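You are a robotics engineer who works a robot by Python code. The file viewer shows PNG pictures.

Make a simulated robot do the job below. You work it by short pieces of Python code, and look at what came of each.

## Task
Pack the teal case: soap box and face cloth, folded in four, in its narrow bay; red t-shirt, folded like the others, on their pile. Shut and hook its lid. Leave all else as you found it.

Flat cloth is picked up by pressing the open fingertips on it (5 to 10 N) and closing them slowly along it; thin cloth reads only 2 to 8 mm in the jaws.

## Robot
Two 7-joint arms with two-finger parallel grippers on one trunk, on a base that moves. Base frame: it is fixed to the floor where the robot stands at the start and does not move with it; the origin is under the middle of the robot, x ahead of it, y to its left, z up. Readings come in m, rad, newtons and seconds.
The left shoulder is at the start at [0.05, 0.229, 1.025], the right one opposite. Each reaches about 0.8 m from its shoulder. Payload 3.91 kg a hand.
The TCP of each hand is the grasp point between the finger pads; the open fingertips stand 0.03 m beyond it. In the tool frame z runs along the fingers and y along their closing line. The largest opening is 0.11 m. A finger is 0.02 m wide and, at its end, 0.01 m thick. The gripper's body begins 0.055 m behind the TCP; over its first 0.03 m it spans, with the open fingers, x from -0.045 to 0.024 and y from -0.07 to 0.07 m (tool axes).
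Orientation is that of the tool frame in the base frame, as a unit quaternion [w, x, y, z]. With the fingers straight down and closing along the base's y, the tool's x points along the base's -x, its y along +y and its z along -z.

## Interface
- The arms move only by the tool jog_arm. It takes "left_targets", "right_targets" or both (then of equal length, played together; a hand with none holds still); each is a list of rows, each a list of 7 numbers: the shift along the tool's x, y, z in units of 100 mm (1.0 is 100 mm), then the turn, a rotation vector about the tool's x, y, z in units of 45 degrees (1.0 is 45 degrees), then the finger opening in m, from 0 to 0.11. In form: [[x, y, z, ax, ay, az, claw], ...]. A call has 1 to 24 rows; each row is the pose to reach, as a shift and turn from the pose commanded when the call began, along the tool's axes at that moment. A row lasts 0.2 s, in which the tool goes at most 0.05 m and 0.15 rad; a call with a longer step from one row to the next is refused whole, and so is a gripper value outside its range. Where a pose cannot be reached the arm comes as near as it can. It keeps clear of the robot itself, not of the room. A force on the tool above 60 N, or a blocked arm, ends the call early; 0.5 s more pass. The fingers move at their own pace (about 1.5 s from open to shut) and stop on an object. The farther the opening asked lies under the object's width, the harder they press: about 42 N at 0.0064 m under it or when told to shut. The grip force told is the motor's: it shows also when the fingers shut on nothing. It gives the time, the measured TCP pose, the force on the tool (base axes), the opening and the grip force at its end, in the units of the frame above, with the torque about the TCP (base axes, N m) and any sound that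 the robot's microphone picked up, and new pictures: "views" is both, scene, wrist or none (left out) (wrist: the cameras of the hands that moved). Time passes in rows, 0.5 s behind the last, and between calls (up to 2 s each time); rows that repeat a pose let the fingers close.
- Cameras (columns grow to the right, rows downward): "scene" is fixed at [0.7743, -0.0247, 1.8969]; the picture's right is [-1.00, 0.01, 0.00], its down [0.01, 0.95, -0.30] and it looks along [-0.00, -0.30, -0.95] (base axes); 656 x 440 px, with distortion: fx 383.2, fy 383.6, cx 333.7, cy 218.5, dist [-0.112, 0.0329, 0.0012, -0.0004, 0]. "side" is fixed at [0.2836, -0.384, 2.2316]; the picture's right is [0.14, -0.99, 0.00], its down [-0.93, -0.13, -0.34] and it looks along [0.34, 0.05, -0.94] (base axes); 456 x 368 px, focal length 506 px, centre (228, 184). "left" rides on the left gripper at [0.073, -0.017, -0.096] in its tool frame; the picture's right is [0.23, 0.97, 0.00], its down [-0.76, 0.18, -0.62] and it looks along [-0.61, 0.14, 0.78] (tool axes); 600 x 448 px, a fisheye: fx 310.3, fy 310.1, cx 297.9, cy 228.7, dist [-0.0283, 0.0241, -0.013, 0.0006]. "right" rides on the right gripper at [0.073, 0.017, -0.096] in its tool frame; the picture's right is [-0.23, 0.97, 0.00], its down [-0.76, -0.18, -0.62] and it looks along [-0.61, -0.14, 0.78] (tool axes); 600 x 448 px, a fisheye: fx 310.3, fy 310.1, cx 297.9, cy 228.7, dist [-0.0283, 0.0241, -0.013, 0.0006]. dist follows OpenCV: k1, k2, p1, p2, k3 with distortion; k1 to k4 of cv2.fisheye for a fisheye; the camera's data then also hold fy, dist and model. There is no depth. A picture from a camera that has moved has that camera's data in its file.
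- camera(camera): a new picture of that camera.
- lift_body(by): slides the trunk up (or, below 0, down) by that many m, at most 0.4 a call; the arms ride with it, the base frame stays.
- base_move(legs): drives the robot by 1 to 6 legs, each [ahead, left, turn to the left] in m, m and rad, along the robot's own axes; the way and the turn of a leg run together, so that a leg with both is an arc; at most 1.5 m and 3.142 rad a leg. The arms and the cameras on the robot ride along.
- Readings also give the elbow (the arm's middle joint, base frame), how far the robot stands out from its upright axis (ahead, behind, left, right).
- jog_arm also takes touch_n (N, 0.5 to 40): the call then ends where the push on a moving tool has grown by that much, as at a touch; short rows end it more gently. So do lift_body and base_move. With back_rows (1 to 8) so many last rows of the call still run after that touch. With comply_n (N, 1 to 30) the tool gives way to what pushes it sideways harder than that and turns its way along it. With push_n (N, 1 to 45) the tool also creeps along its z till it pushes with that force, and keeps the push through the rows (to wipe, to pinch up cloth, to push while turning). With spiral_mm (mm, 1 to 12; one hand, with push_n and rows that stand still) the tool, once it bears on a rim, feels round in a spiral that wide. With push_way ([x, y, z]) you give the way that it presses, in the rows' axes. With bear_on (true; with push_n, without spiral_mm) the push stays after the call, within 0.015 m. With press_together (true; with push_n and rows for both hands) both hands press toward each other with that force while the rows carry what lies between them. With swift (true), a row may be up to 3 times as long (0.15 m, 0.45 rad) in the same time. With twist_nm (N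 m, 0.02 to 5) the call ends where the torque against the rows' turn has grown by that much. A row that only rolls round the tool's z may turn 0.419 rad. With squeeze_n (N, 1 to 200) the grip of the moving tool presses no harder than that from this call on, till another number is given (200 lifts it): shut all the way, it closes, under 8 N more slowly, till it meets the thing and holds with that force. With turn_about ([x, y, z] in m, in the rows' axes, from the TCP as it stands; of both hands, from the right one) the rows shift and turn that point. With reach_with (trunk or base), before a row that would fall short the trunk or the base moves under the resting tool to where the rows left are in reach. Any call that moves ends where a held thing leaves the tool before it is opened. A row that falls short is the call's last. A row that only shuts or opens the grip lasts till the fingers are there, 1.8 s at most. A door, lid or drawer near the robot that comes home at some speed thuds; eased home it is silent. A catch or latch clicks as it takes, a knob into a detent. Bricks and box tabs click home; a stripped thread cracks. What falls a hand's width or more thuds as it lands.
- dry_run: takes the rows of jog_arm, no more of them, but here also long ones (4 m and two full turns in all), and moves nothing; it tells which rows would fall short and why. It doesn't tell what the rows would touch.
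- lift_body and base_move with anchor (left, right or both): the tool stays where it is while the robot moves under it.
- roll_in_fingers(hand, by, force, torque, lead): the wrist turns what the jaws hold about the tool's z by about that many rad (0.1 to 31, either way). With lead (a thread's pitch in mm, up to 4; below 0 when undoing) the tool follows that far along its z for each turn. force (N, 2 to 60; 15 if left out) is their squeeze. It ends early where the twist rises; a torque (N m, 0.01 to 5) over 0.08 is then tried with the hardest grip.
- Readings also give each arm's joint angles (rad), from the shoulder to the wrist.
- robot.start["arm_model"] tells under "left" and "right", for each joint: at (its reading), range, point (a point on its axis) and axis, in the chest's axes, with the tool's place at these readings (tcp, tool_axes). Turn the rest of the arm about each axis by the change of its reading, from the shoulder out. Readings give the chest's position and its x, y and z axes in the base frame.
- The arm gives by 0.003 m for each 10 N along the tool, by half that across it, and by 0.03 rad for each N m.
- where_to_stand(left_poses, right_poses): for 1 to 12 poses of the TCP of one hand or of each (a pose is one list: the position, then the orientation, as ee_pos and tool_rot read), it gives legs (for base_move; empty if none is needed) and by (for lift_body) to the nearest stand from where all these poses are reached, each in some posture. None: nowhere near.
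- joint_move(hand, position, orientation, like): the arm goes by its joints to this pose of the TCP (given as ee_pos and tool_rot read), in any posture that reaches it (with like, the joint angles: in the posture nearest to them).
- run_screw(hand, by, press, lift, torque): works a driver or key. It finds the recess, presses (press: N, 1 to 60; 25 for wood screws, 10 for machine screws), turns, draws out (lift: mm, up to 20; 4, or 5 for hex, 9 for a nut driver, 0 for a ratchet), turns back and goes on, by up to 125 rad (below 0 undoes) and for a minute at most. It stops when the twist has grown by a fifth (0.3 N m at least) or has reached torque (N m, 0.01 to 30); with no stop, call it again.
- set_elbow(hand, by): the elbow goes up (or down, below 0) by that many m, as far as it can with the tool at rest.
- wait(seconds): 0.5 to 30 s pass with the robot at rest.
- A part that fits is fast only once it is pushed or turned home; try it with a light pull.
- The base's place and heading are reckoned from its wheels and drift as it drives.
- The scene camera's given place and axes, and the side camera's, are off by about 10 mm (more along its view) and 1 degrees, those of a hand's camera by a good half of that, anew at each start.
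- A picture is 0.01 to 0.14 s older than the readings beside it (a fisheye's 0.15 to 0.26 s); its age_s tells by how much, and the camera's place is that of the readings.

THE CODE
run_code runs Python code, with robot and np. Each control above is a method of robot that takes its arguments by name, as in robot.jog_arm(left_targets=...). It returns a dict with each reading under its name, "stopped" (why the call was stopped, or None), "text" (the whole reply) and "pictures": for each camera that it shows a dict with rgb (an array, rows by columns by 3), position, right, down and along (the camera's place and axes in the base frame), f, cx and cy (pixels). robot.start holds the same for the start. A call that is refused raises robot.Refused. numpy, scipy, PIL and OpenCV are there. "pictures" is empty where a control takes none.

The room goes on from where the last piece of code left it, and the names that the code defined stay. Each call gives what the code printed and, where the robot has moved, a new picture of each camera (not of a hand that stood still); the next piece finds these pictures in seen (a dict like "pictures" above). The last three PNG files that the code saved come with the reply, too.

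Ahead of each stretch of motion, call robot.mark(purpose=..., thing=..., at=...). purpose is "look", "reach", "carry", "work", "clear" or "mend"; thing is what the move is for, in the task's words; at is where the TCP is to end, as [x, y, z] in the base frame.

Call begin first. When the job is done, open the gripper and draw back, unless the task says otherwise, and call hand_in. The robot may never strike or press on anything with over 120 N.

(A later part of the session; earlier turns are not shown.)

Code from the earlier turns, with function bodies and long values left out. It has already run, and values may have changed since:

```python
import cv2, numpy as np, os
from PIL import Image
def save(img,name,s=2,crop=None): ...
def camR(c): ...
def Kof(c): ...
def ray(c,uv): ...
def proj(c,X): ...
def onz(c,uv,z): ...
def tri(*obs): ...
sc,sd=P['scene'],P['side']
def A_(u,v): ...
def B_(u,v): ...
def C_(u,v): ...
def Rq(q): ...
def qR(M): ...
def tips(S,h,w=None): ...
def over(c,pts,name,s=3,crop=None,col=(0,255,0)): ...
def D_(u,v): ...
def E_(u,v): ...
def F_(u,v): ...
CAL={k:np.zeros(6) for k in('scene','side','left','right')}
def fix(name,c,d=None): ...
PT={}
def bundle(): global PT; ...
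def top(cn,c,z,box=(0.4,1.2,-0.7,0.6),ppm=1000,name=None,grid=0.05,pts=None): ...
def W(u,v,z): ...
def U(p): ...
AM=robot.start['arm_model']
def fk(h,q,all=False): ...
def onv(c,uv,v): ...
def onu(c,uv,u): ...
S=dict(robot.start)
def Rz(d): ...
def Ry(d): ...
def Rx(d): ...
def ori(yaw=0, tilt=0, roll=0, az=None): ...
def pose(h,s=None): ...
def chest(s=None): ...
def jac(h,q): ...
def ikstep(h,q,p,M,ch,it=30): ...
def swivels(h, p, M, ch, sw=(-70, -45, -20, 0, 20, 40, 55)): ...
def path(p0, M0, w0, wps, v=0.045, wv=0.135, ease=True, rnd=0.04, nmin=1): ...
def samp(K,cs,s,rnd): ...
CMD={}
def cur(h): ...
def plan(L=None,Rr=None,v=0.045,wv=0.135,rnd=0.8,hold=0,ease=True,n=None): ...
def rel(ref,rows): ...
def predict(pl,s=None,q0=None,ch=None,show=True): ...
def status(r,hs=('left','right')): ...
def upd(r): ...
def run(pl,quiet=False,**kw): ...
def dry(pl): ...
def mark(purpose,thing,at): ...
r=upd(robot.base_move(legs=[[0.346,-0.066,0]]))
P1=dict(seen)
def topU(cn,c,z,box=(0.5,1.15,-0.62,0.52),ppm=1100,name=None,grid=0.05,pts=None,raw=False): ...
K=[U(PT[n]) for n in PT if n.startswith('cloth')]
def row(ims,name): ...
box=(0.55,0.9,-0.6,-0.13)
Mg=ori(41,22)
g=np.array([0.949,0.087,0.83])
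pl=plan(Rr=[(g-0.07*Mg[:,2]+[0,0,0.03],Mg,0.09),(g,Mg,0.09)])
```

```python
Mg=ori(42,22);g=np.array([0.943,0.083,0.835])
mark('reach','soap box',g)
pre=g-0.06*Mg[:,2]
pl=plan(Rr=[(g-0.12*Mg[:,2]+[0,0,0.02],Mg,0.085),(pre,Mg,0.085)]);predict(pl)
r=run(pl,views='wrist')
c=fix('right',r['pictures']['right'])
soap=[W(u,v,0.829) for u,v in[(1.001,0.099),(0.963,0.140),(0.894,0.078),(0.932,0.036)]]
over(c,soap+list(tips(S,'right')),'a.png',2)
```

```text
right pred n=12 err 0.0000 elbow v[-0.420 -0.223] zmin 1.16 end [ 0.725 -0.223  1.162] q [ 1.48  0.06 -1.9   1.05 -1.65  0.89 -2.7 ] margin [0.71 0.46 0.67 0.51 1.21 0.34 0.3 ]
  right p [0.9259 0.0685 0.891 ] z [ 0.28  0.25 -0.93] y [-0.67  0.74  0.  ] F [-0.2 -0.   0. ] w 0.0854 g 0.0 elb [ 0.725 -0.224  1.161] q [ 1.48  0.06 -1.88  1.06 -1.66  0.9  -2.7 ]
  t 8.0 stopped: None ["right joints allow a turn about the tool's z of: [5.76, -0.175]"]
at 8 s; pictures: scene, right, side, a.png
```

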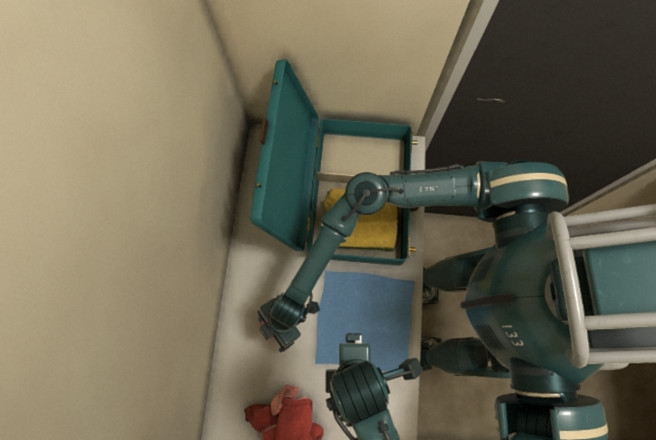

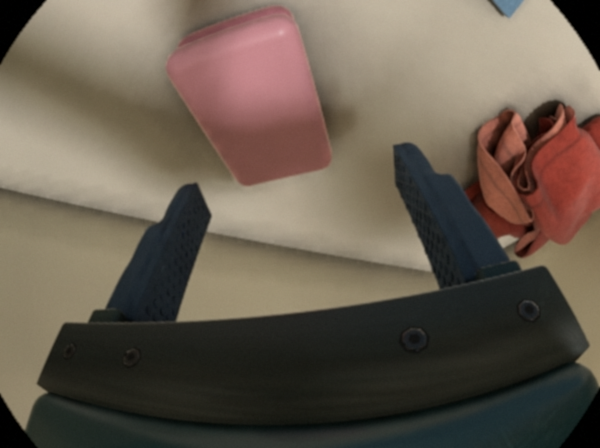

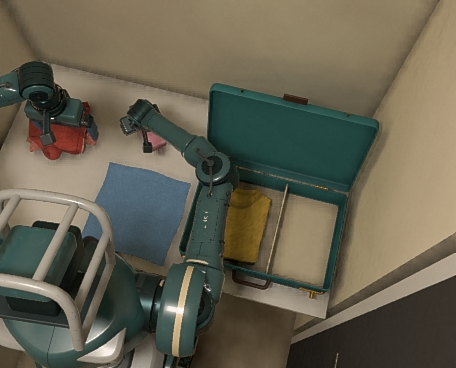

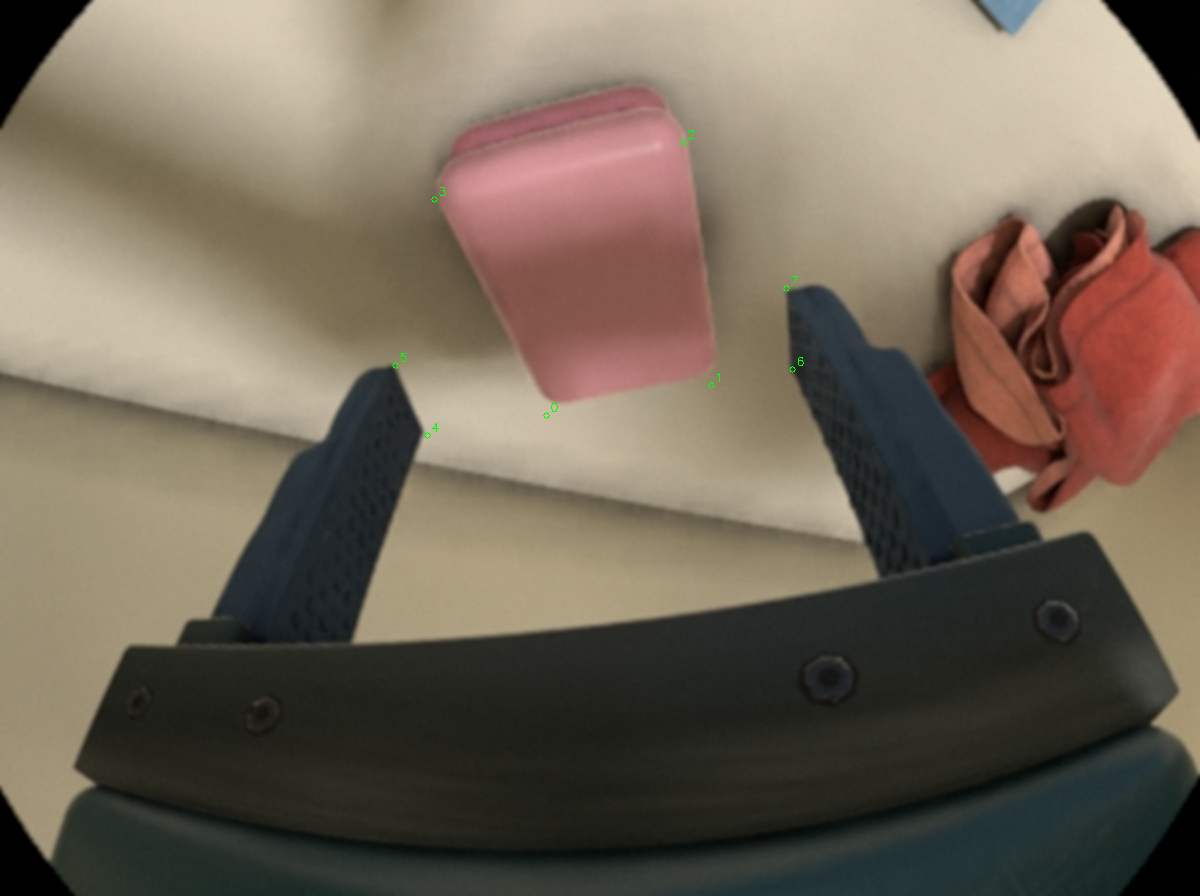

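```python
PS=r['pictures']['right']
g=np.array([0.941,0.082,0.834])
r=run(plan(Rr=[(g,Mg,0.08)],v=0.03))
r=run(plan(Rr=[(g,Mg,0.0)]),squeeze_n=20,views='wrist')
def nullmove(h,q,p,M,ch,dz,step=0.02):
    q=np.array(q,float);z0=ikstep(h,q,p,M,ch)[2][3,2];rg=np.array(AM[h]['range']);zl=z0
    for i in range(300):
        J=jac(h,q)[2];n=np.linalg.svd(J)[2][-1]
        a=[ikstep(h,q+s*step*n,p,M,ch) for s in(1,-1)]
        b=max(a,key=lambda t:t[2][3,2]*np.sign(dz))
        if b[1]>1e-3 or (b[2][3,2]-zl)*np.sign(dz)<1e-5: break
        q=b[0];zl=b[2][3,2]
        if (zl-z0)/dz>=1:break
    return q,zl-z0
Mb=ori(-90,22);b=np.array([0.805,-0.468,0.84])
wps=[(g+[-0.02,-0.01,0.08],Mg,0),([0.78,-0.14,0.99],ori(-10,22),0),([0.775,-0.33,0.99],ori(-70,22),0),(b+[-0.01,0,0.11],Mb,0),(b,Mb,0)]
pl=plan(Rr=wps);predict(pl)
for dz in(-0.03,-0.06,-0.09):
    q,d=nullmove('right',S['right_joint angles'],g,Mg,chest(),dz);print(d,q.round(2));predict(pl,q0={'right':q})
```

```text
right p [0.9408 0.0817 0.8339] z [ 0.28  0.25 -0.93] y [-0.67  0.74  0.  ] F [-0.1 -0.   0.2] w 0.0792 g 0.1 elb [ 0.71  -0.183  1.117] q [ 1.33 -0.08 -1.87  0.75 -1.64  0.83 -2.87]
  t 10.0 stopped: None ["right joints allow a turn about the tool's z of: [5.934, 0.0]"]
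  right p [0.9409 0.0817 0.834 ] z [ 0.28  0.25 -0.93] y [-0.67  0.74  0.  ] F [ 0.1 -0.2  0.2] w 0.0 g 0.0 elb [ 0.71  -0.183  1.117] q [ 1.33 -0.08 -1.87  0.75 -1.64  0.83 -2.86]
  t 14.2 stopped: None ["right joints allow a turn about the tool's z of: [5.934, 0.0]"]
right pred n=24 err 0.0001 elbow v[-0.534 -0.197] zmin 1.13 end [ 0.589 -0.513  1.191] q [ 1.62  1.13 -2.23  1.62 -1.92  1.19 -0.83] margin [1.05 0.37 0.33 0.31 0.94 0.44 0.21]
-0.03099744524855219 [ 1.21 -0.06 -1.55  0.75 -1.95  0.96 -2.9 ]
right pred n=24 err 0.0000 elbow v[-0.538 -0.204] zmin 1.10 end [ 0.561 -0.523  1.137] q [ 1.1   1.2  -1.54  1.62 -2.1   1.39 -0.93] margin [1.57 0.39 1.01 0.31 0.75 0.19 0.17]
-0.06070100913127807 [ 1.08 -0.08 -1.23  0.75 -2.24  1.07 -2.98]
right pred n=24 err 0.0002 elbow v[-0.535 -0.198] zmin 1.06 end [ 0.542 -0.52   1.095] q [ 0.7   1.16 -1.02  1.62 -2.24  1.52 -1.02] margin [1.85 0.37 1.34 0.31 0.51 0.02 0.08]
-0.06242429817663808 [ 1.07 -0.09 -1.21  0.75 -2.26  1.08 -2.98]
right pred n=24 err 0.0002 elbow v[-0.535 -0.197] zmin 1.05 end [ 0.542 -0.52   1.095] q [ 0.7   1.16 -1.02  1.62 -2.24  1.52 -1.02] margin [1.86 0.36 1.36 0.31 0.49 0.02 0.07]
at 14 s; pictures: scene, right, side
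```

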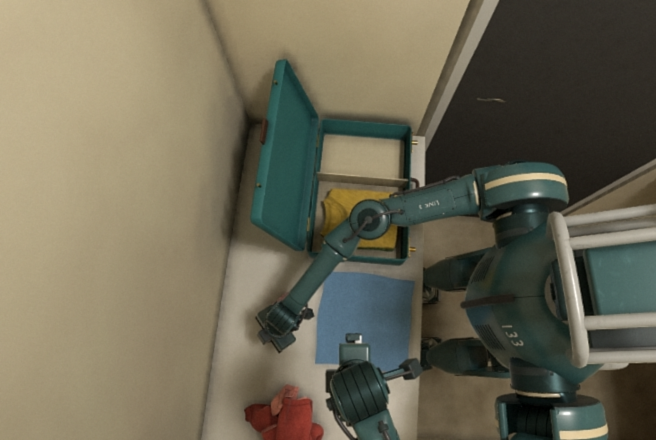

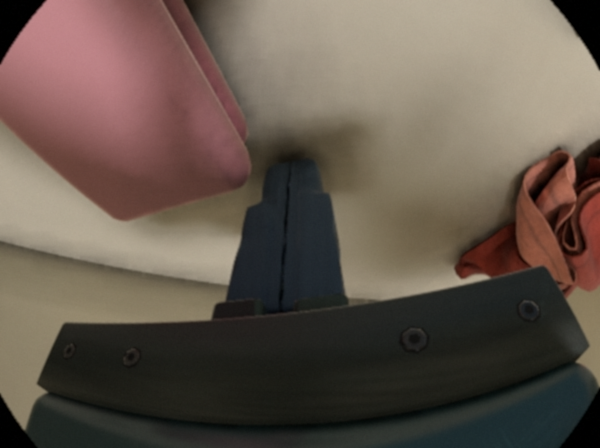

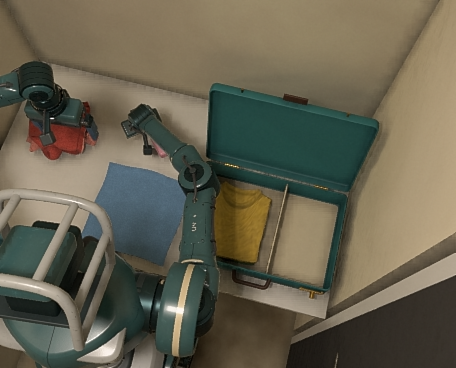

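```python
print(r['text'])
Pn={k:robot.camera(camera=k)['pictures'][k] for k in('right','left','scene','side')}
box=(0.8,1.06,-0.08,0.18)
row([topU(cn,Pn[cn],0.829,box,1700,grid=0.02) for cn in('right','left','side')],'a.png')
save(Pn['left']['rgb'],'b.png',5,(120,60,360,240))
save(Pn['right']['rgb'],'c.png',2)
```

```text
time_s: 14.2
left_ee_pos: [0.739, 0.0577, 1.2107]
left_tool_rot: [0.005, 0.004, 1.0, 0.0]
left_force: [-0.1, 0.2, 0.1]
left_mean force: [-0.01, 0.11, 0.12]
left_moment: [-0.01, -0.02, 0.0]
left_width: 0.11
left_grip_force: 0.1
left_joint angles: [2.169, 0.621, -1.649, 1.784, 2.096, -1.726, 1.183]
left_elbow: [0.6129, 0.3251, 1.3429]
right_ee_pos: [0.9443, -0.0154, 0.834]
right_tool_rot: [0.18, -0.305, 0.933, 0.059]
right_force: [0.1, -0.2, 0.2]
right_mean force: [0.05, -0.11, 0.21]
right_moment: [0.03, 0.01, 0.01]
right_width: 0.0
right_grip_force: 0.0
right_joint angles: [1.332, -0.077, -1.874, 0.752, -1.639, 0.833, -2.864]
right_elbow: [0.687, -0.2551, 1.117]
right joints allow a turn about the tool's z of: [5.934, 0.0]
trunk travel left (down, up): [-0.416, 0.087]
robot x, y, heading: [0.342, -0.0668, -0.008]
stands out: [0.64, 0.3, 0.45, 0.3]
chest position: [0.341, -0.0662, 1.1959]
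chest axes: [[1.0, -0.0077, 0.0], [0.0077, 1.0, 0.0], [0.0, 0.0, 1.0]]
at 14 s; pictures: a.png, b.png, c.png
```

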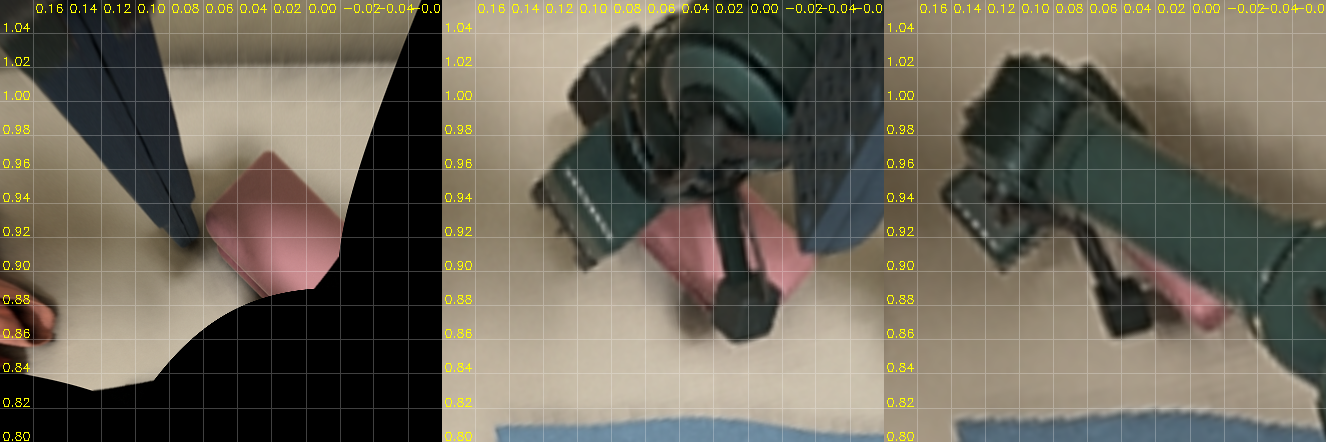

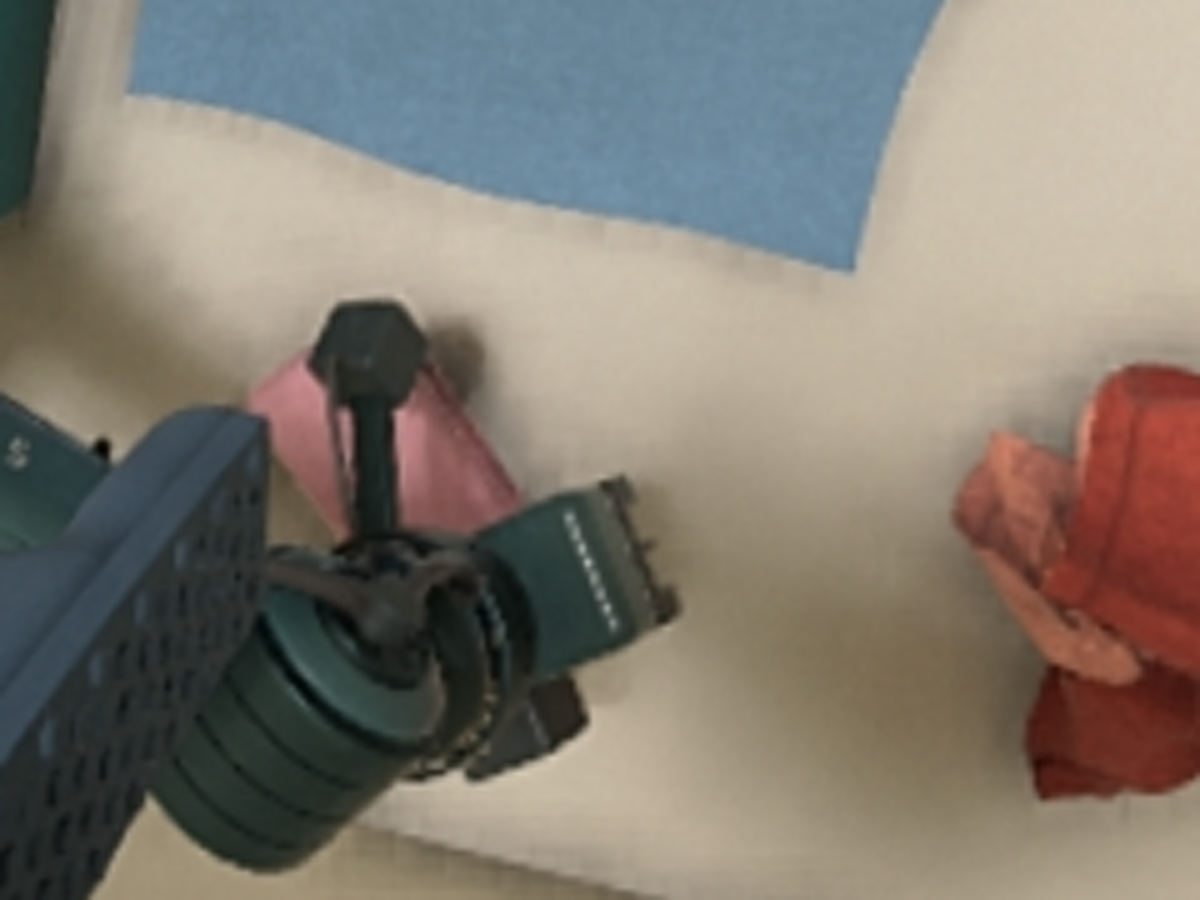

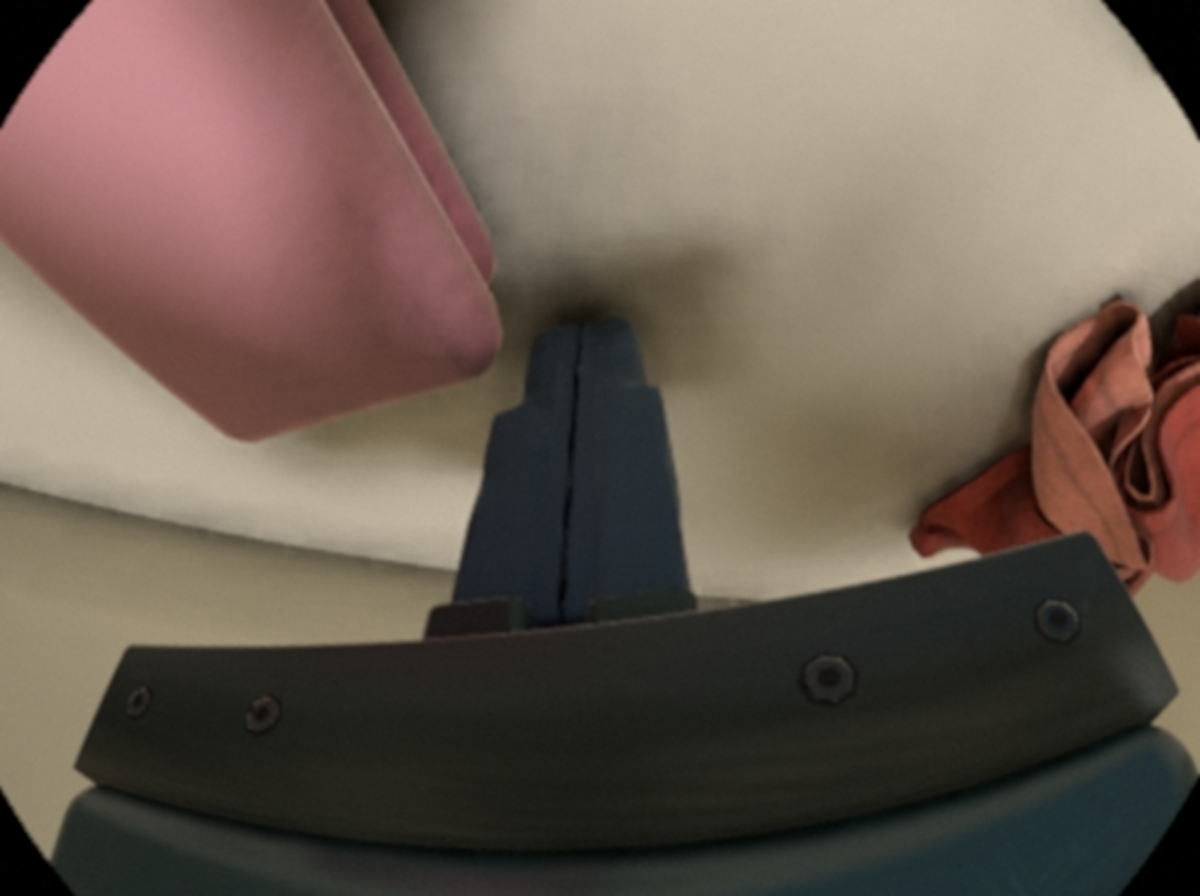

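```python
Mg=ori(42,8);g2=np.array([0.917,0.009,0.833])
mark('mend','soap box',g2)
p0,M0,_=cur('right')
pl=plan(Rr=[(p0+[0,0,0.065],None,0.03),(g2+[0.005,0.02,0.085],Mg,0.085),(g2-0.06*Mg[:,2],Mg,0.085)],v=0.035,hold=1)
predict(pl);dry(pl)
pl2=plan(Rr=[(p0+[0,0,0.065],None,0.03),(g2+[0.005,0.02,0.085],Mg,0.085),(g2,Mg,0.085)]);predict(pl2);dry(pl2)
```

```text
right pred n=7 err 0.0000 elbow v[-0.250 -0.189] zmin 1.13 end [ 0.727 -0.25   1.169] q [ 1.5   0.14 -1.87  1.08 -1.53  1.13 -2.83] margin [1.45 0.34 0.69 0.77 1.22 0.85 0.14]
right dry: every row is in reach
right pred n=7 err 0.0000 elbow v[-0.226 -0.190] zmin 1.13 end [ 0.72  -0.225  1.131] q [ 1.38  0.06 -1.89  0.9  -1.55  1.06 -2.9 ] margin [1.46 0.35 0.67 0.78 1.22 0.86 0.1 ]
right dry: every row is in reach
at 14 s; pictures: scene, side
```

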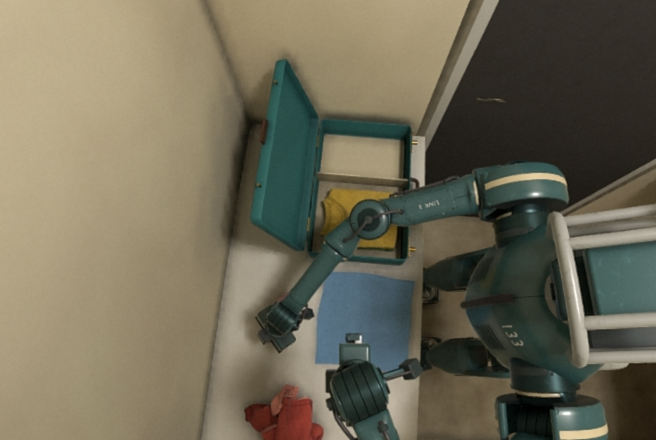

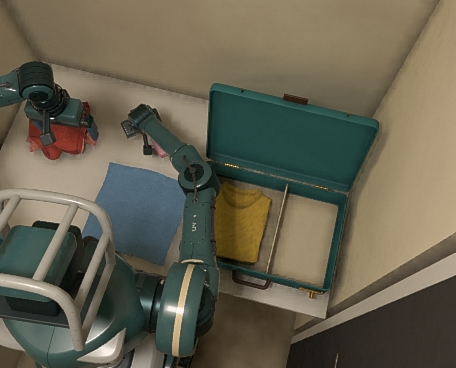

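```python
pl=plan(Rr=[(p0+[0,0,0.06],None,0.0),(g2+[0.005,0.02,0.095],Mg,0.085),(g2-0.065*Mg[:,2],Mg,0.085)],v=0.03,hold=2)
r=run(pl,views='wrist')
topU('right',r['pictures']['right'],0.829,(0.82,1.02,-0.09,0.11),3500,'a.png',0.02);
```

```text
right p [0.9104 0.0025 0.898 ] z [ 0.1   0.1  -0.99] y [-0.67  0.74  0.  ] F [ 0.2 -0.1  0.1] w 0.0843 g 0.1 elb [ 0.728 -0.252  1.175] q [ 1.52  0.15 -1.89  1.1  -1.5   1.13 -2.82]
  t 16.1 stopped: None ["right joints allow a turn about the tool's z of: [5.934, -0.175]"]
at 16 s; pictures: scene, right, side, a.png
```

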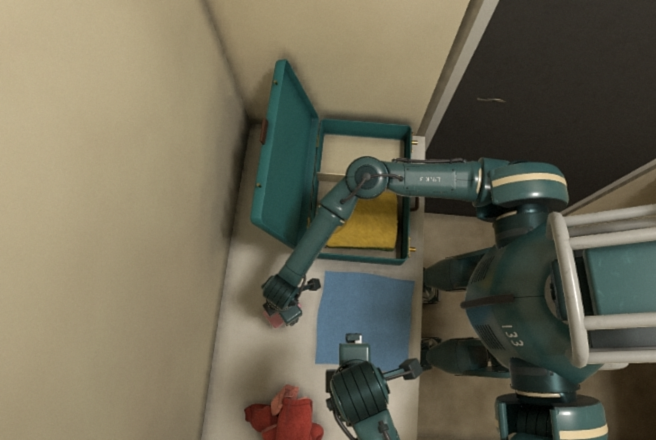

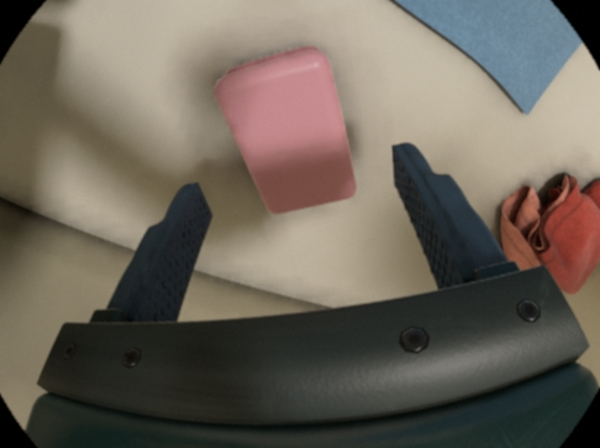

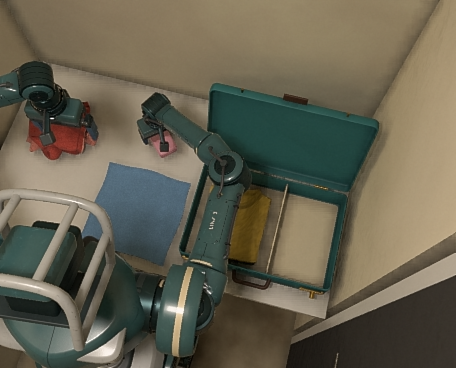

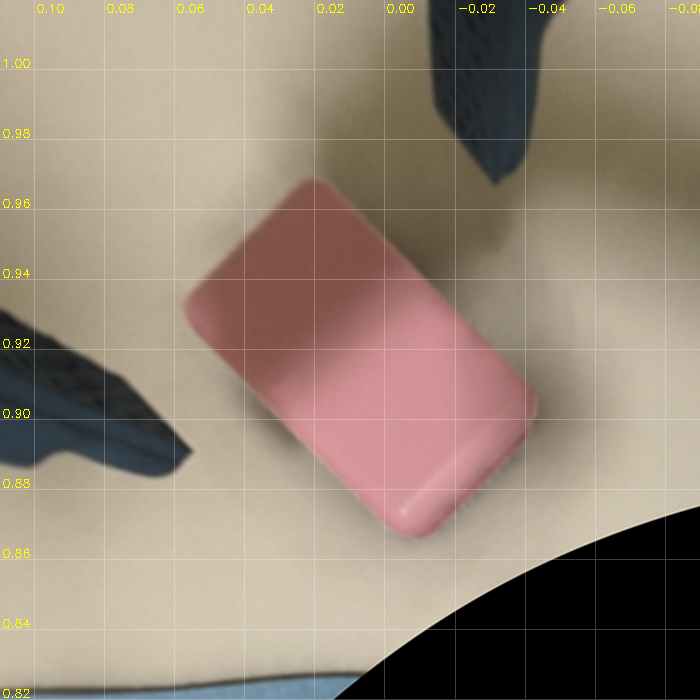

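```python
Mg=ori(43.5,8);g2=np.array([0.917,0.005,0.831])
r=run(plan(Rr=[(g2,Mg,0.074)],v=0.025),views='wrist');save(r['pictures']['right']['rgb'],'a.png',1)
r=run(plan(Rr=[(g2,Mg,0.052)],n=5,ease=False),views='wrist',squeeze_n=20)
```

```text
right p [0.9173 0.0047 0.8314] z [ 0.1   0.1  -0.99] y [-0.69  0.72  0.  ] F [ 0.  -0.1  0. ] w 0.0737 g 0.0 elb [ 0.72  -0.228  1.132] q [ 1.39  0.07 -1.91  0.91 -1.53  1.04 -2.94]
  t 17.4 stopped: None ["right joints allow a turn about the tool's z of: [5.934, 0.0]"]
  right p [0.917  0.0048 0.8314] z [ 0.1   0.1  -0.99] y [-0.69  0.72  0.  ] F [-0.4 -0.1  0.1] w 0.0601 g 20.5 elb [ 0.72  -0.229  1.132] q [ 1.39  0.07 -1.91  0.91 -1.53  1.04 -2.94]
  t 18.9 stopped: None ["right joints allow a turn about the tool's z of: [5.934, 0.0]"]
at 19 s; pictures: scene, right, side, a.png
```

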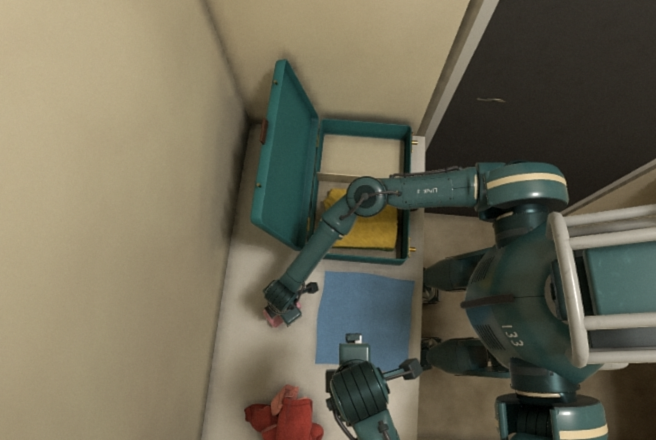

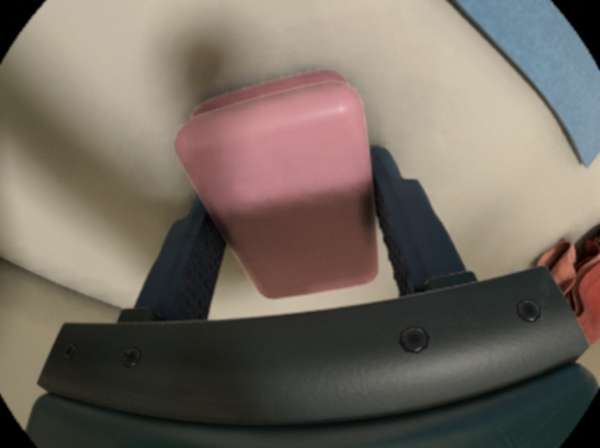

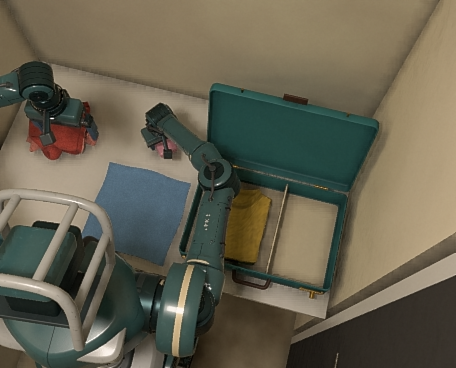

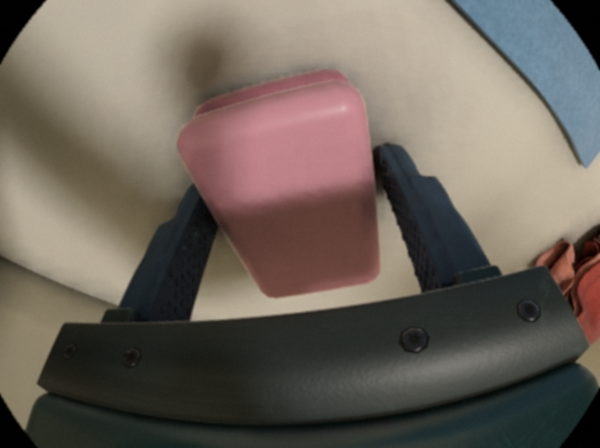

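```python
Mb=ori(-90,8);b=np.array([0.798,-0.473,0.836])
mark('carry','soap box',b)
up=np.array([0.90,-0.03,0.97])
r=run(plan(Rr=[(g2+[0,0,0.05],None,None),(up,ori(20,8),None)],v=0.04),views='wrist')
def sim_base(h,d,wps,yaw=0,dz=0,**kw):
    ch=chest();c0=np.array([ch[0][0],ch[0][1],0]);Rb=Rz(yaw);sh=np.array([d[0],d[1],dz])
    p,M,w=cur(h);p2=c0+Rb@(p-c0)+sh;M2=Rb@M
    K,cs=path(p2,M2,w,wps);N=int(cs[-1])+2
    return predict({h:[samp(K,cs,f*cs[-1],0.8) for f in np.arange(1,N+1)/N]},ch=(ch[0]+sh,Rb@ch[1]),**kw)
wps=[([0.785,-0.33,0.97],ori(-70,8),None),(b+[-0.008,0,0.11],Mb,None),(b,Mb,None)]
for d in([-0.08,0],[-0.11,0],[-0.13,0],[-0.11,0.02]): print(d);sim_base('right',d,wps)
```

```text
right p [ 0.9    -0.0305  0.9701] z [ 0.13  0.05 -0.99] y [-0.34  0.94  0.  ] F [ 0.2 -0.1 -1. ] w 0.0598 g 19.9 elb [ 0.725 -0.292  1.222] q [ 1.68  0.28 -1.86  1.32 -1.5   1.24 -2.37]
  t 20.6 stopped: None ["right joints allow a turn about the tool's z of: [5.411, -0.524]"]
[-0.08, 0]
right pred n=19 err 0.0000 elbow v[-0.510 -0.311] zmin 1.18 end [ 0.542 -0.487  1.177] q [ 1.52  1.   -2.12  1.19 -1.51  1.06 -1.26] margin [1.14 0.74 0.45 0.85 1.28 0.66 0.77]
[-0.11, 0]
right pred n=19 err 0.0000 elbow v[-0.491 -0.310] zmin 1.17 end [ 0.534 -0.465  1.166] q [ 1.47  0.9  -2.07  1.   -1.45  1.08 -1.35] margin [1.17 0.74 0.49 0.95 1.31 0.66 0.76]
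[-0.13, 0]
right pred n=19 err 0.0000 elbow v[-0.477 -0.309] zmin 1.16 end [ 0.528 -0.447  1.157] q [ 1.44  0.82 -2.04  0.86 -1.41  1.11 -1.43] margin [1.19 0.74 0.52 0.82 1.32 0.67 0.75]
[-0.11, 0.02]
right pred n=19 err 0.0000 elbow v[-0.475 -0.291] zmin 1.16 end [ 0.532 -0.447  1.164] q [ 1.46  0.91 -2.06  0.95 -1.42  1.08 -1.42] margin [1.17 0.74 0.5  0.91 1.3  0.66 0.76]
at 21 s; pictures: scene, right, side
```

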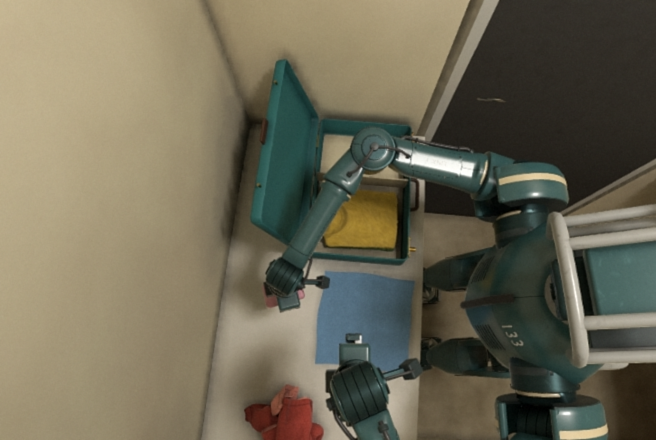

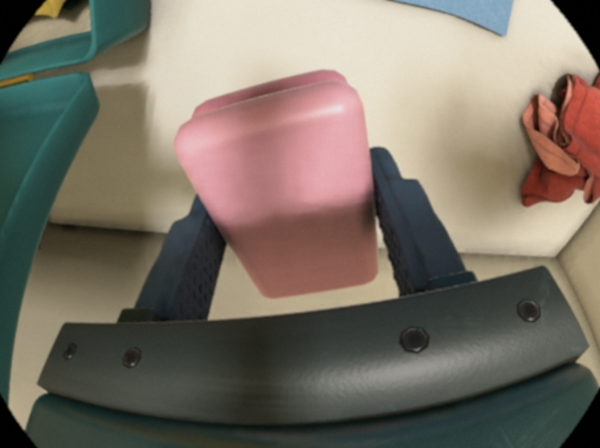

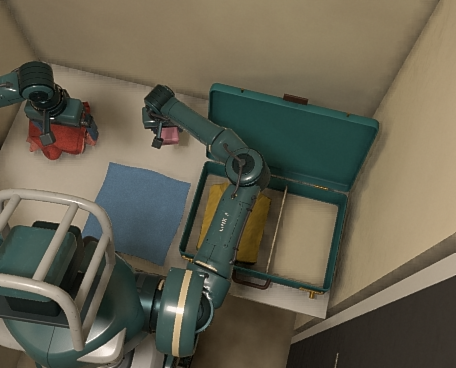

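```python
def drive(du,dv,dyaw=0,**kw):
    ch=chest();d=(Rz(-dyaw/2)@ch[1].T@np.array([du,dv,0]))
    r=upd(robot.base_move(legs=[[float(d[0]),float(d[1]),float(np.radians(dyaw))]],**kw))
    for h in list(CMD): CMD[h]=(None,None,CMD[h][2])
    print('base',chest()[0].round(3),'head',round(np.degrees(np.arctan2(chest()[1][1,0],chest()[1][0,0])),1),r['stopped']);return r
r=drive(-0.125,0)
pl=plan(Rr=[([0.785,-0.33,0.97],ori(-70,8),None),(b+[-0.004,0,0.11],Mb,None),(b+[0,0,0.085],Mb,None)]);predict(pl)
r=run(pl,views='wrist')
c=fix('right',r['pictures']['right'])
bay=[W(u,v,z) for z in(0.803,0.878) for u,v in[(0.858,-0.395),(0.858,-0.557),(0.595,-0.557),(0.595,-0.395)]]
over(c,bay,'a.png',2)
```

```text
base [ 0.221 -0.031  1.195] head 5.4 None
right pred n=17 err 0.0002 elbow v[-0.477 -0.301] zmin 1.20 end [ 0.513 -0.472  1.202] q [ 1.65  0.93 -2.05  1.05 -1.46  1.27 -1.37] margin [1.19 0.71 0.52 1.01 1.32 0.67 0.7 ]
  right p [ 0.7982 -0.4728  0.9202] z [ 0.   -0.14 -0.99] y [ 1.  0. -0.] F [-0.   0.1 -0.9] w 0.0598 g 19.6 elb [ 0.513 -0.473  1.2  ] q [ 1.64  0.93 -2.03  1.05 -1.47  1.27 -1.37]
  t 26.0 stopped: None ["right joints allow a turn about the tool's z of: [4.363, -1.571]"]
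at 26 s; pictures: scene, right, left, side, a.png
```

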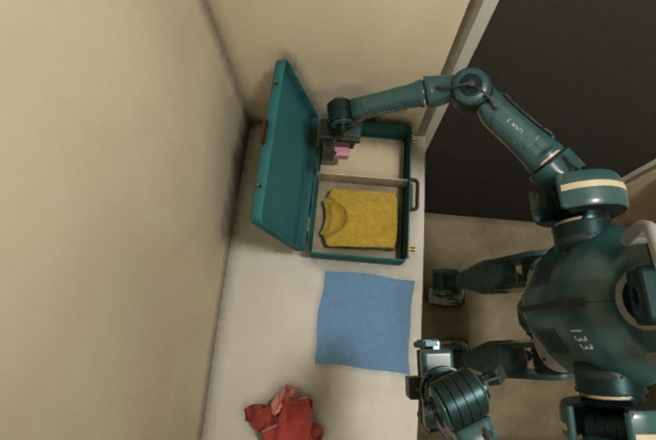

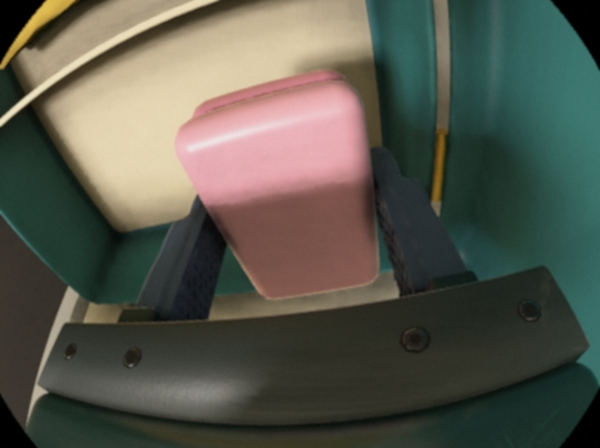

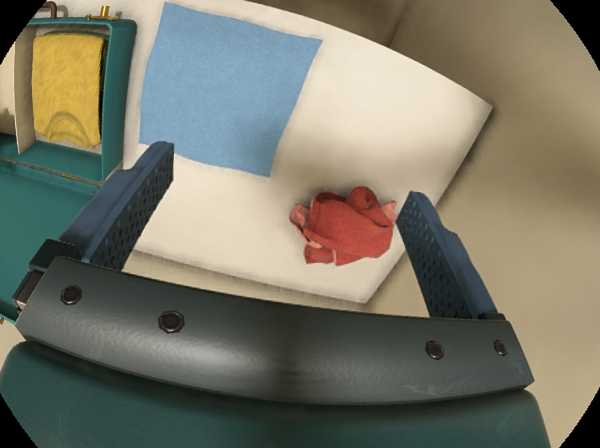

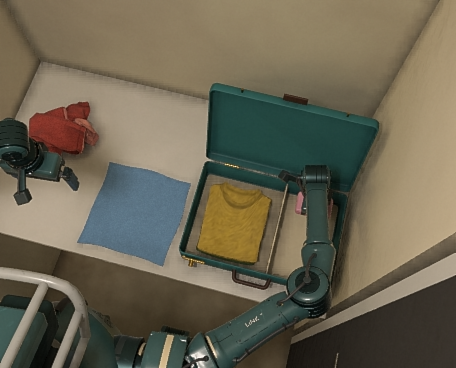

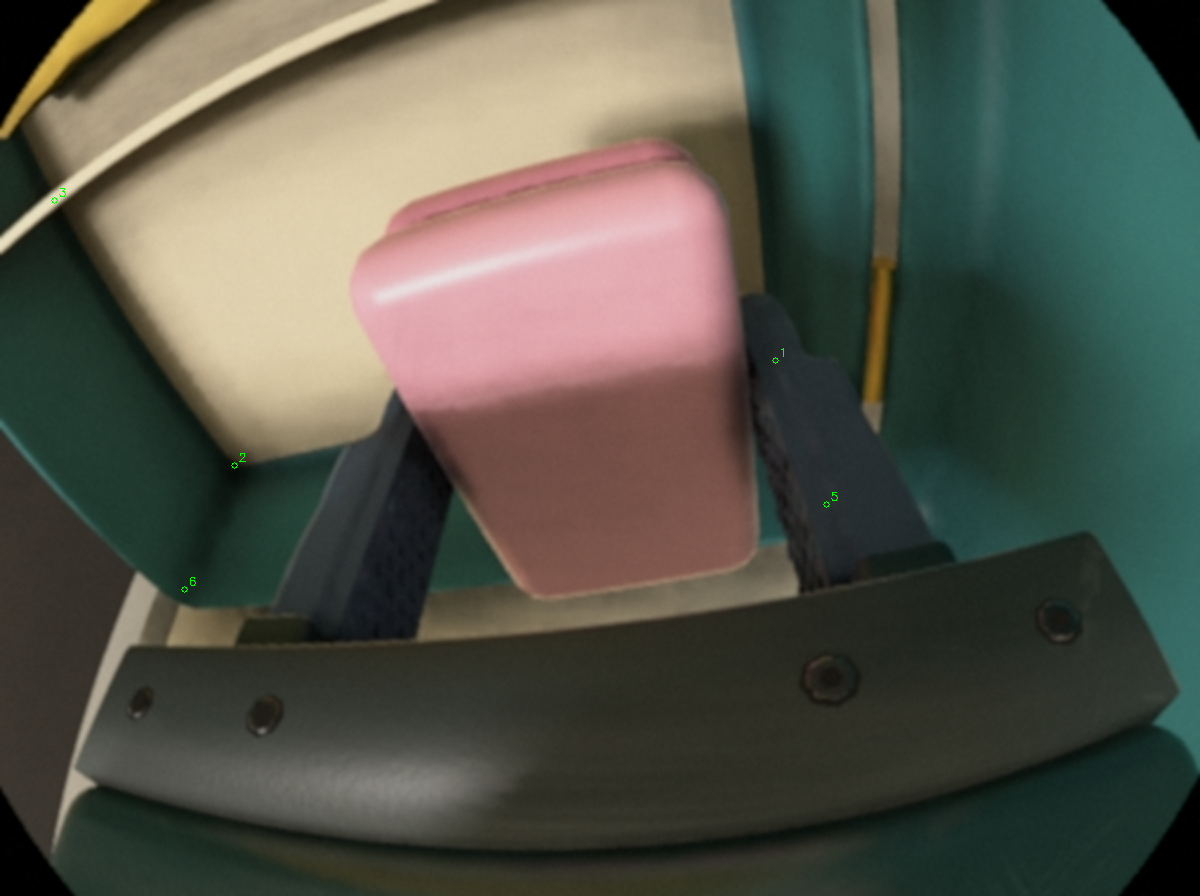

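```python
r=run(plan(Rr=[(b+[0,0,0.017],Mb,None)],v=0.03))
r=run(plan(Rr=[(b+[0,0,-0.012],Mb,None)],v=0.004,ease=False),touch_n=2.5,views='wrist')
```

```text
right p [ 0.7982 -0.4721  0.8518] z [ 0.   -0.14 -0.99] y [1.   0.01 0.  ] F [ 0.1 -0.1 -0.9] w 0.0598 g 20.4 elb [ 0.526 -0.457  1.166] q [ 1.47  0.87 -2.01  0.93 -1.45  1.14 -1.4 ]
  t 27.4 stopped: None ["right joints allow a turn about the tool's z of: [4.363, -1.571]"]
  right p [ 0.7985 -0.4727  0.8363] z [ 0.   -0.14 -0.99] y [1.   0.01 0.  ] F [ 0.2 -0.1  1. ] w 0.0598 g 19.4 elb [ 0.528 -0.452  1.156] q [ 1.43  0.84 -2.01  0.89 -1.44  1.11 -1.41]
  t 29.2 stopped: stopped in row 7 (right hand): the force on the tool changed by as much as was asked; the commanded pose now lies on the row's line, as far along as the tool got ["right joints allow a turn about the tool's z of: [4.363, -1.571]", "stopped in row 7 (right hand): the force on the tool changed by as much as was asked; the commanded pose now lies on the row's line, as far along as the tool got"]
at 29 s; pictures: scene, right, side
```

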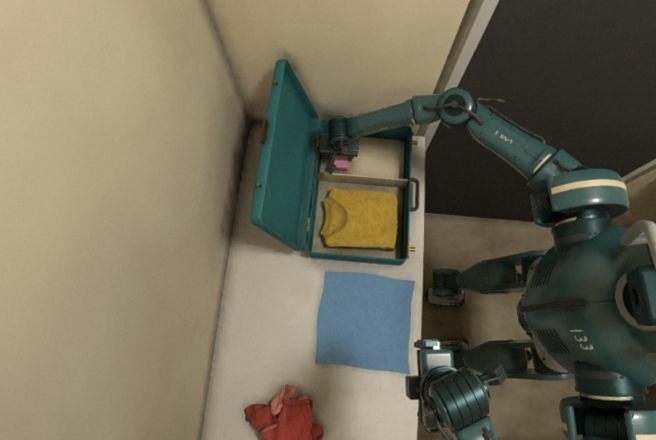

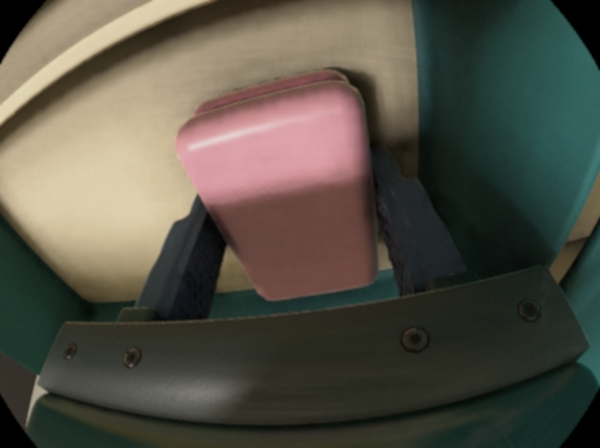

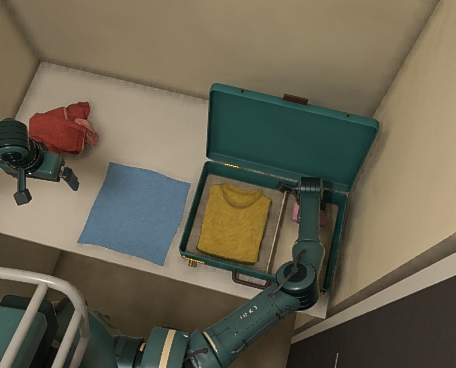

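```python
p,M,_=cur('right')
mark('clear','soap box',p+[0,0,0.12])
PL=robot.camera(camera='left')['pictures']['left'];PSc=robot.camera(camera='scene')['pictures']['scene']
def maskof(im,col):
    im=im.astype(int);r_,g_,b_=im[...,0],im[...,1],im[...,2]
    return (b_>r_+15)&(b_>95) if col=='blue' else (r_>g_*1.3+8)&(r_>b_*1.3+8)
def outline(cn,c,z,box,col,ppm=1000):
    im=topU(cn,c,z,box,ppm,grid=0);m=maskof(im,col).astype(np.uint8)
    m=cv2.morphologyEx(m,cv2.MORPH_OPEN,np.ones((3,3)));n,l,st,_=cv2.connectedComponentsWithStats(m);return l==1+np.argmax(st[1:,4])
box=(0.52,0.86,-0.135,0.2)
for cn,c in(('left',PL),('scene',PSc)):
    m=outline(cn,c,0.799,box,'blue')
    for v in(0.12,0.02,-0.082):
        i=np.nonzero(m[:,int((box[3]-v)*1000)])[0];print(cn,'v',v,'u',round(box[1]-(i.max()+1)/1000,4),round(box[1]-i.min()/1000,4),'mid',round(box[1]-(i.max()+1+i.min())/2000,4))
    i=np.nonzero(m[int((box[1]-0.69)*1000)])[0];print(' v at mid',box[3]-i.min()/1000,box[3]-(i.max()+1)/1000)
r=run(plan(Rr=[(p,M,0.072)],n=2,ease=False),quiet=True)
r=run(plan(Rr=[(p+[-0.005,0,0.11],M,0.072)]),views='wrist')
Mc=ori(-90,0)
pl=plan(L=[([0.66,0.125,1.02],ori(-45,0),0.08),([0.688,0.12,0.90],Mc,0.05),([0.688,0.12,0.84],Mc,0.05)],Rr=[([0.74,-0.2,0.97],Mc,0.06),([0.688,-0.082,0.93],Mc,0.05),([0.688,-0.082,0.84],Mc,0.05)]);predict(pl);dry(pl)
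```

```text
left v 0.12 u 0.562 0.822 mid 0.692
left v 0.02 u 0.56 0.827 mid 0.6935
left v -0.082 u 0.554 0.813 mid 0.6835
 v at mid 0.15200000000000002 -0.11599999999999999
scene v 0.12 u 0.565 0.821 mid 0.693
scene v 0.02 u 0.564 0.828 mid 0.696
scene v -0.082 u 0.559 0.818 mid 0.6885
 v at mid 0.14700000000000002 -0.118
  right p [ 0.7938 -0.4735  0.9466] z [ 0.   -0.14 -0.99] y [1. 0. 0.] F [0.4 0.  0.1] w 0.0722 g 0.1 elb [ 0.504 -0.481  1.208] q [ 1.68  0.97 -1.98  1.1  -1.51  1.34 -1.35]
  t 31.0 stopped: None ["right joints allow a turn about the tool's z of: [4.363, -1.571]"]
left pred n=16 err 0.0000 elbow v[0.341 0.388] zmin 1.15 end [0.523 0.341 1.15 ] q [ 1.44  0.43 -1.91  1.49  1.47 -1.17 -0.57] margin [0.83 0.83 0.65 0.69 0.79 0.3  1.88]
right pred n=16 err 0.0000 elbow v[-0.482 -0.333] zmin 1.16 end [ 0.591 -0.333  1.163] q [ 1.49  0.41 -1.99  1.56 -1.65  1.11 -0.29] margin [1.24 0.81 0.57 0.84 1.21 0.65 1.71]
left dry: every row is in reach
right dry: every row is in reach
at 31 s; pictures: scene, right, side
```

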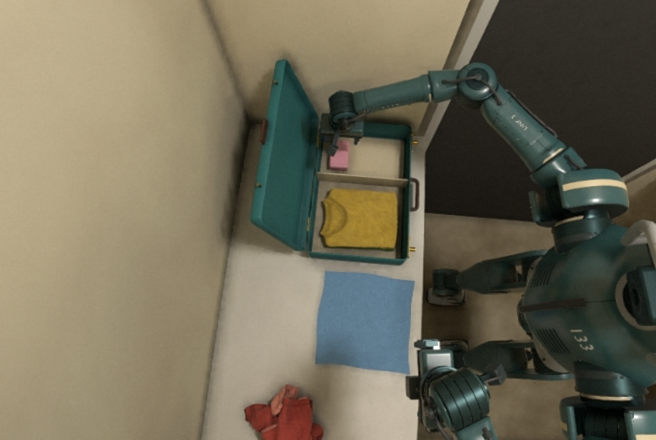

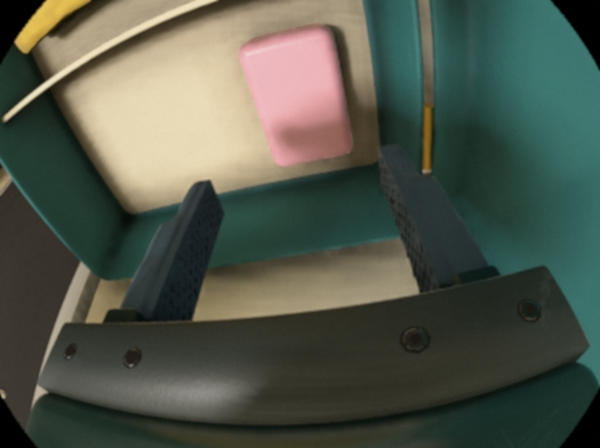

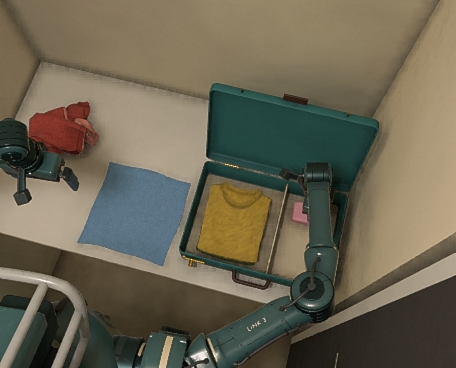

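```python
cl=np.array([0.692,0.120,0.829]);cr=np.array([0.686,-0.085,0.829]);Z=np.array([0,0,1.])
mark('reach','face cloth',cl)
Mc=ori(-91.5,0)
pl=plan(L=[([0.66,0.125,1.03],ori(-50,0),0.08),(cl+0.09*Z,Mc,0.05),(cl+0.012*Z,Mc,0.05)],Rr=[([0.74,-0.2,0.97],Mc,0.06),(cr+0.10*Z,Mc,0.05),(cr+0.012*Z,Mc,0.05)])
r=run(pl,views='none')
def still(hs,n,w=None):
    return {h:[(cur(h)[0],cur(h)[1],cur(h)[2] if w is None else w)]*n for h in hs}
r=run(still(('left','right'),8),push_n=7,views='wrist',squeeze_n=200)
```

```text
left p [0.6919 0.1199 0.8411] z [ 0.  0. -1.] y [ 1.   -0.02  0.  ] F [ 0.  -0.1  0. ] w 0.0493 g 0.1 elb [0.524 0.34  1.149] q [ 1.44  0.42 -1.91  1.47  1.48 -1.18 -0.6 ]
  right p [ 0.688  -0.0844  0.8422] z [ 0.  0. -1.] y [ 1.   -0.03  0.  ] F [ 0.1 -0.2  0.2] w 0.0502 g 0.0 elb [ 0.591 -0.334  1.169] q [ 1.51  0.42 -2.02  1.57 -1.64  1.1  -0.26]
  t 34.7 stopped: None ["left joints allow a turn about the tool's z of: [2.269, -3.665]", "right joints allow a turn about the tool's z of: [3.316, -2.618]"]
  left p [0.692  0.12   0.8364] z [ 0.  0. -1.] y [ 1.   -0.02  0.  ] F [-1.4  1.1  7.5] w 0.0493 g 0.2 elb [0.524 0.338 1.146] q [ 1.42  0.42 -1.91  1.46  1.47 -1.17 -0.61]
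  right p [ 0.6873 -0.0845  0.8326] z [ 0.01  0.   -1.  ] y [ 1.   -0.03  0.01] F [-0.3 -0.9  7. ] w 0.0502 g 0.1 elb [ 0.591 -0.332  1.163] q [ 1.49  0.41 -2.02  1.55 -1.65  1.09 -0.26]
  t 36.5 stopped: None ["left joints allow a turn about the tool's z of: [2.269, -3.665]", "right joints allow a turn about the tool's z of: [3.316, -2.618]"]
at 37 s; pictures: scene, right, left, side
```

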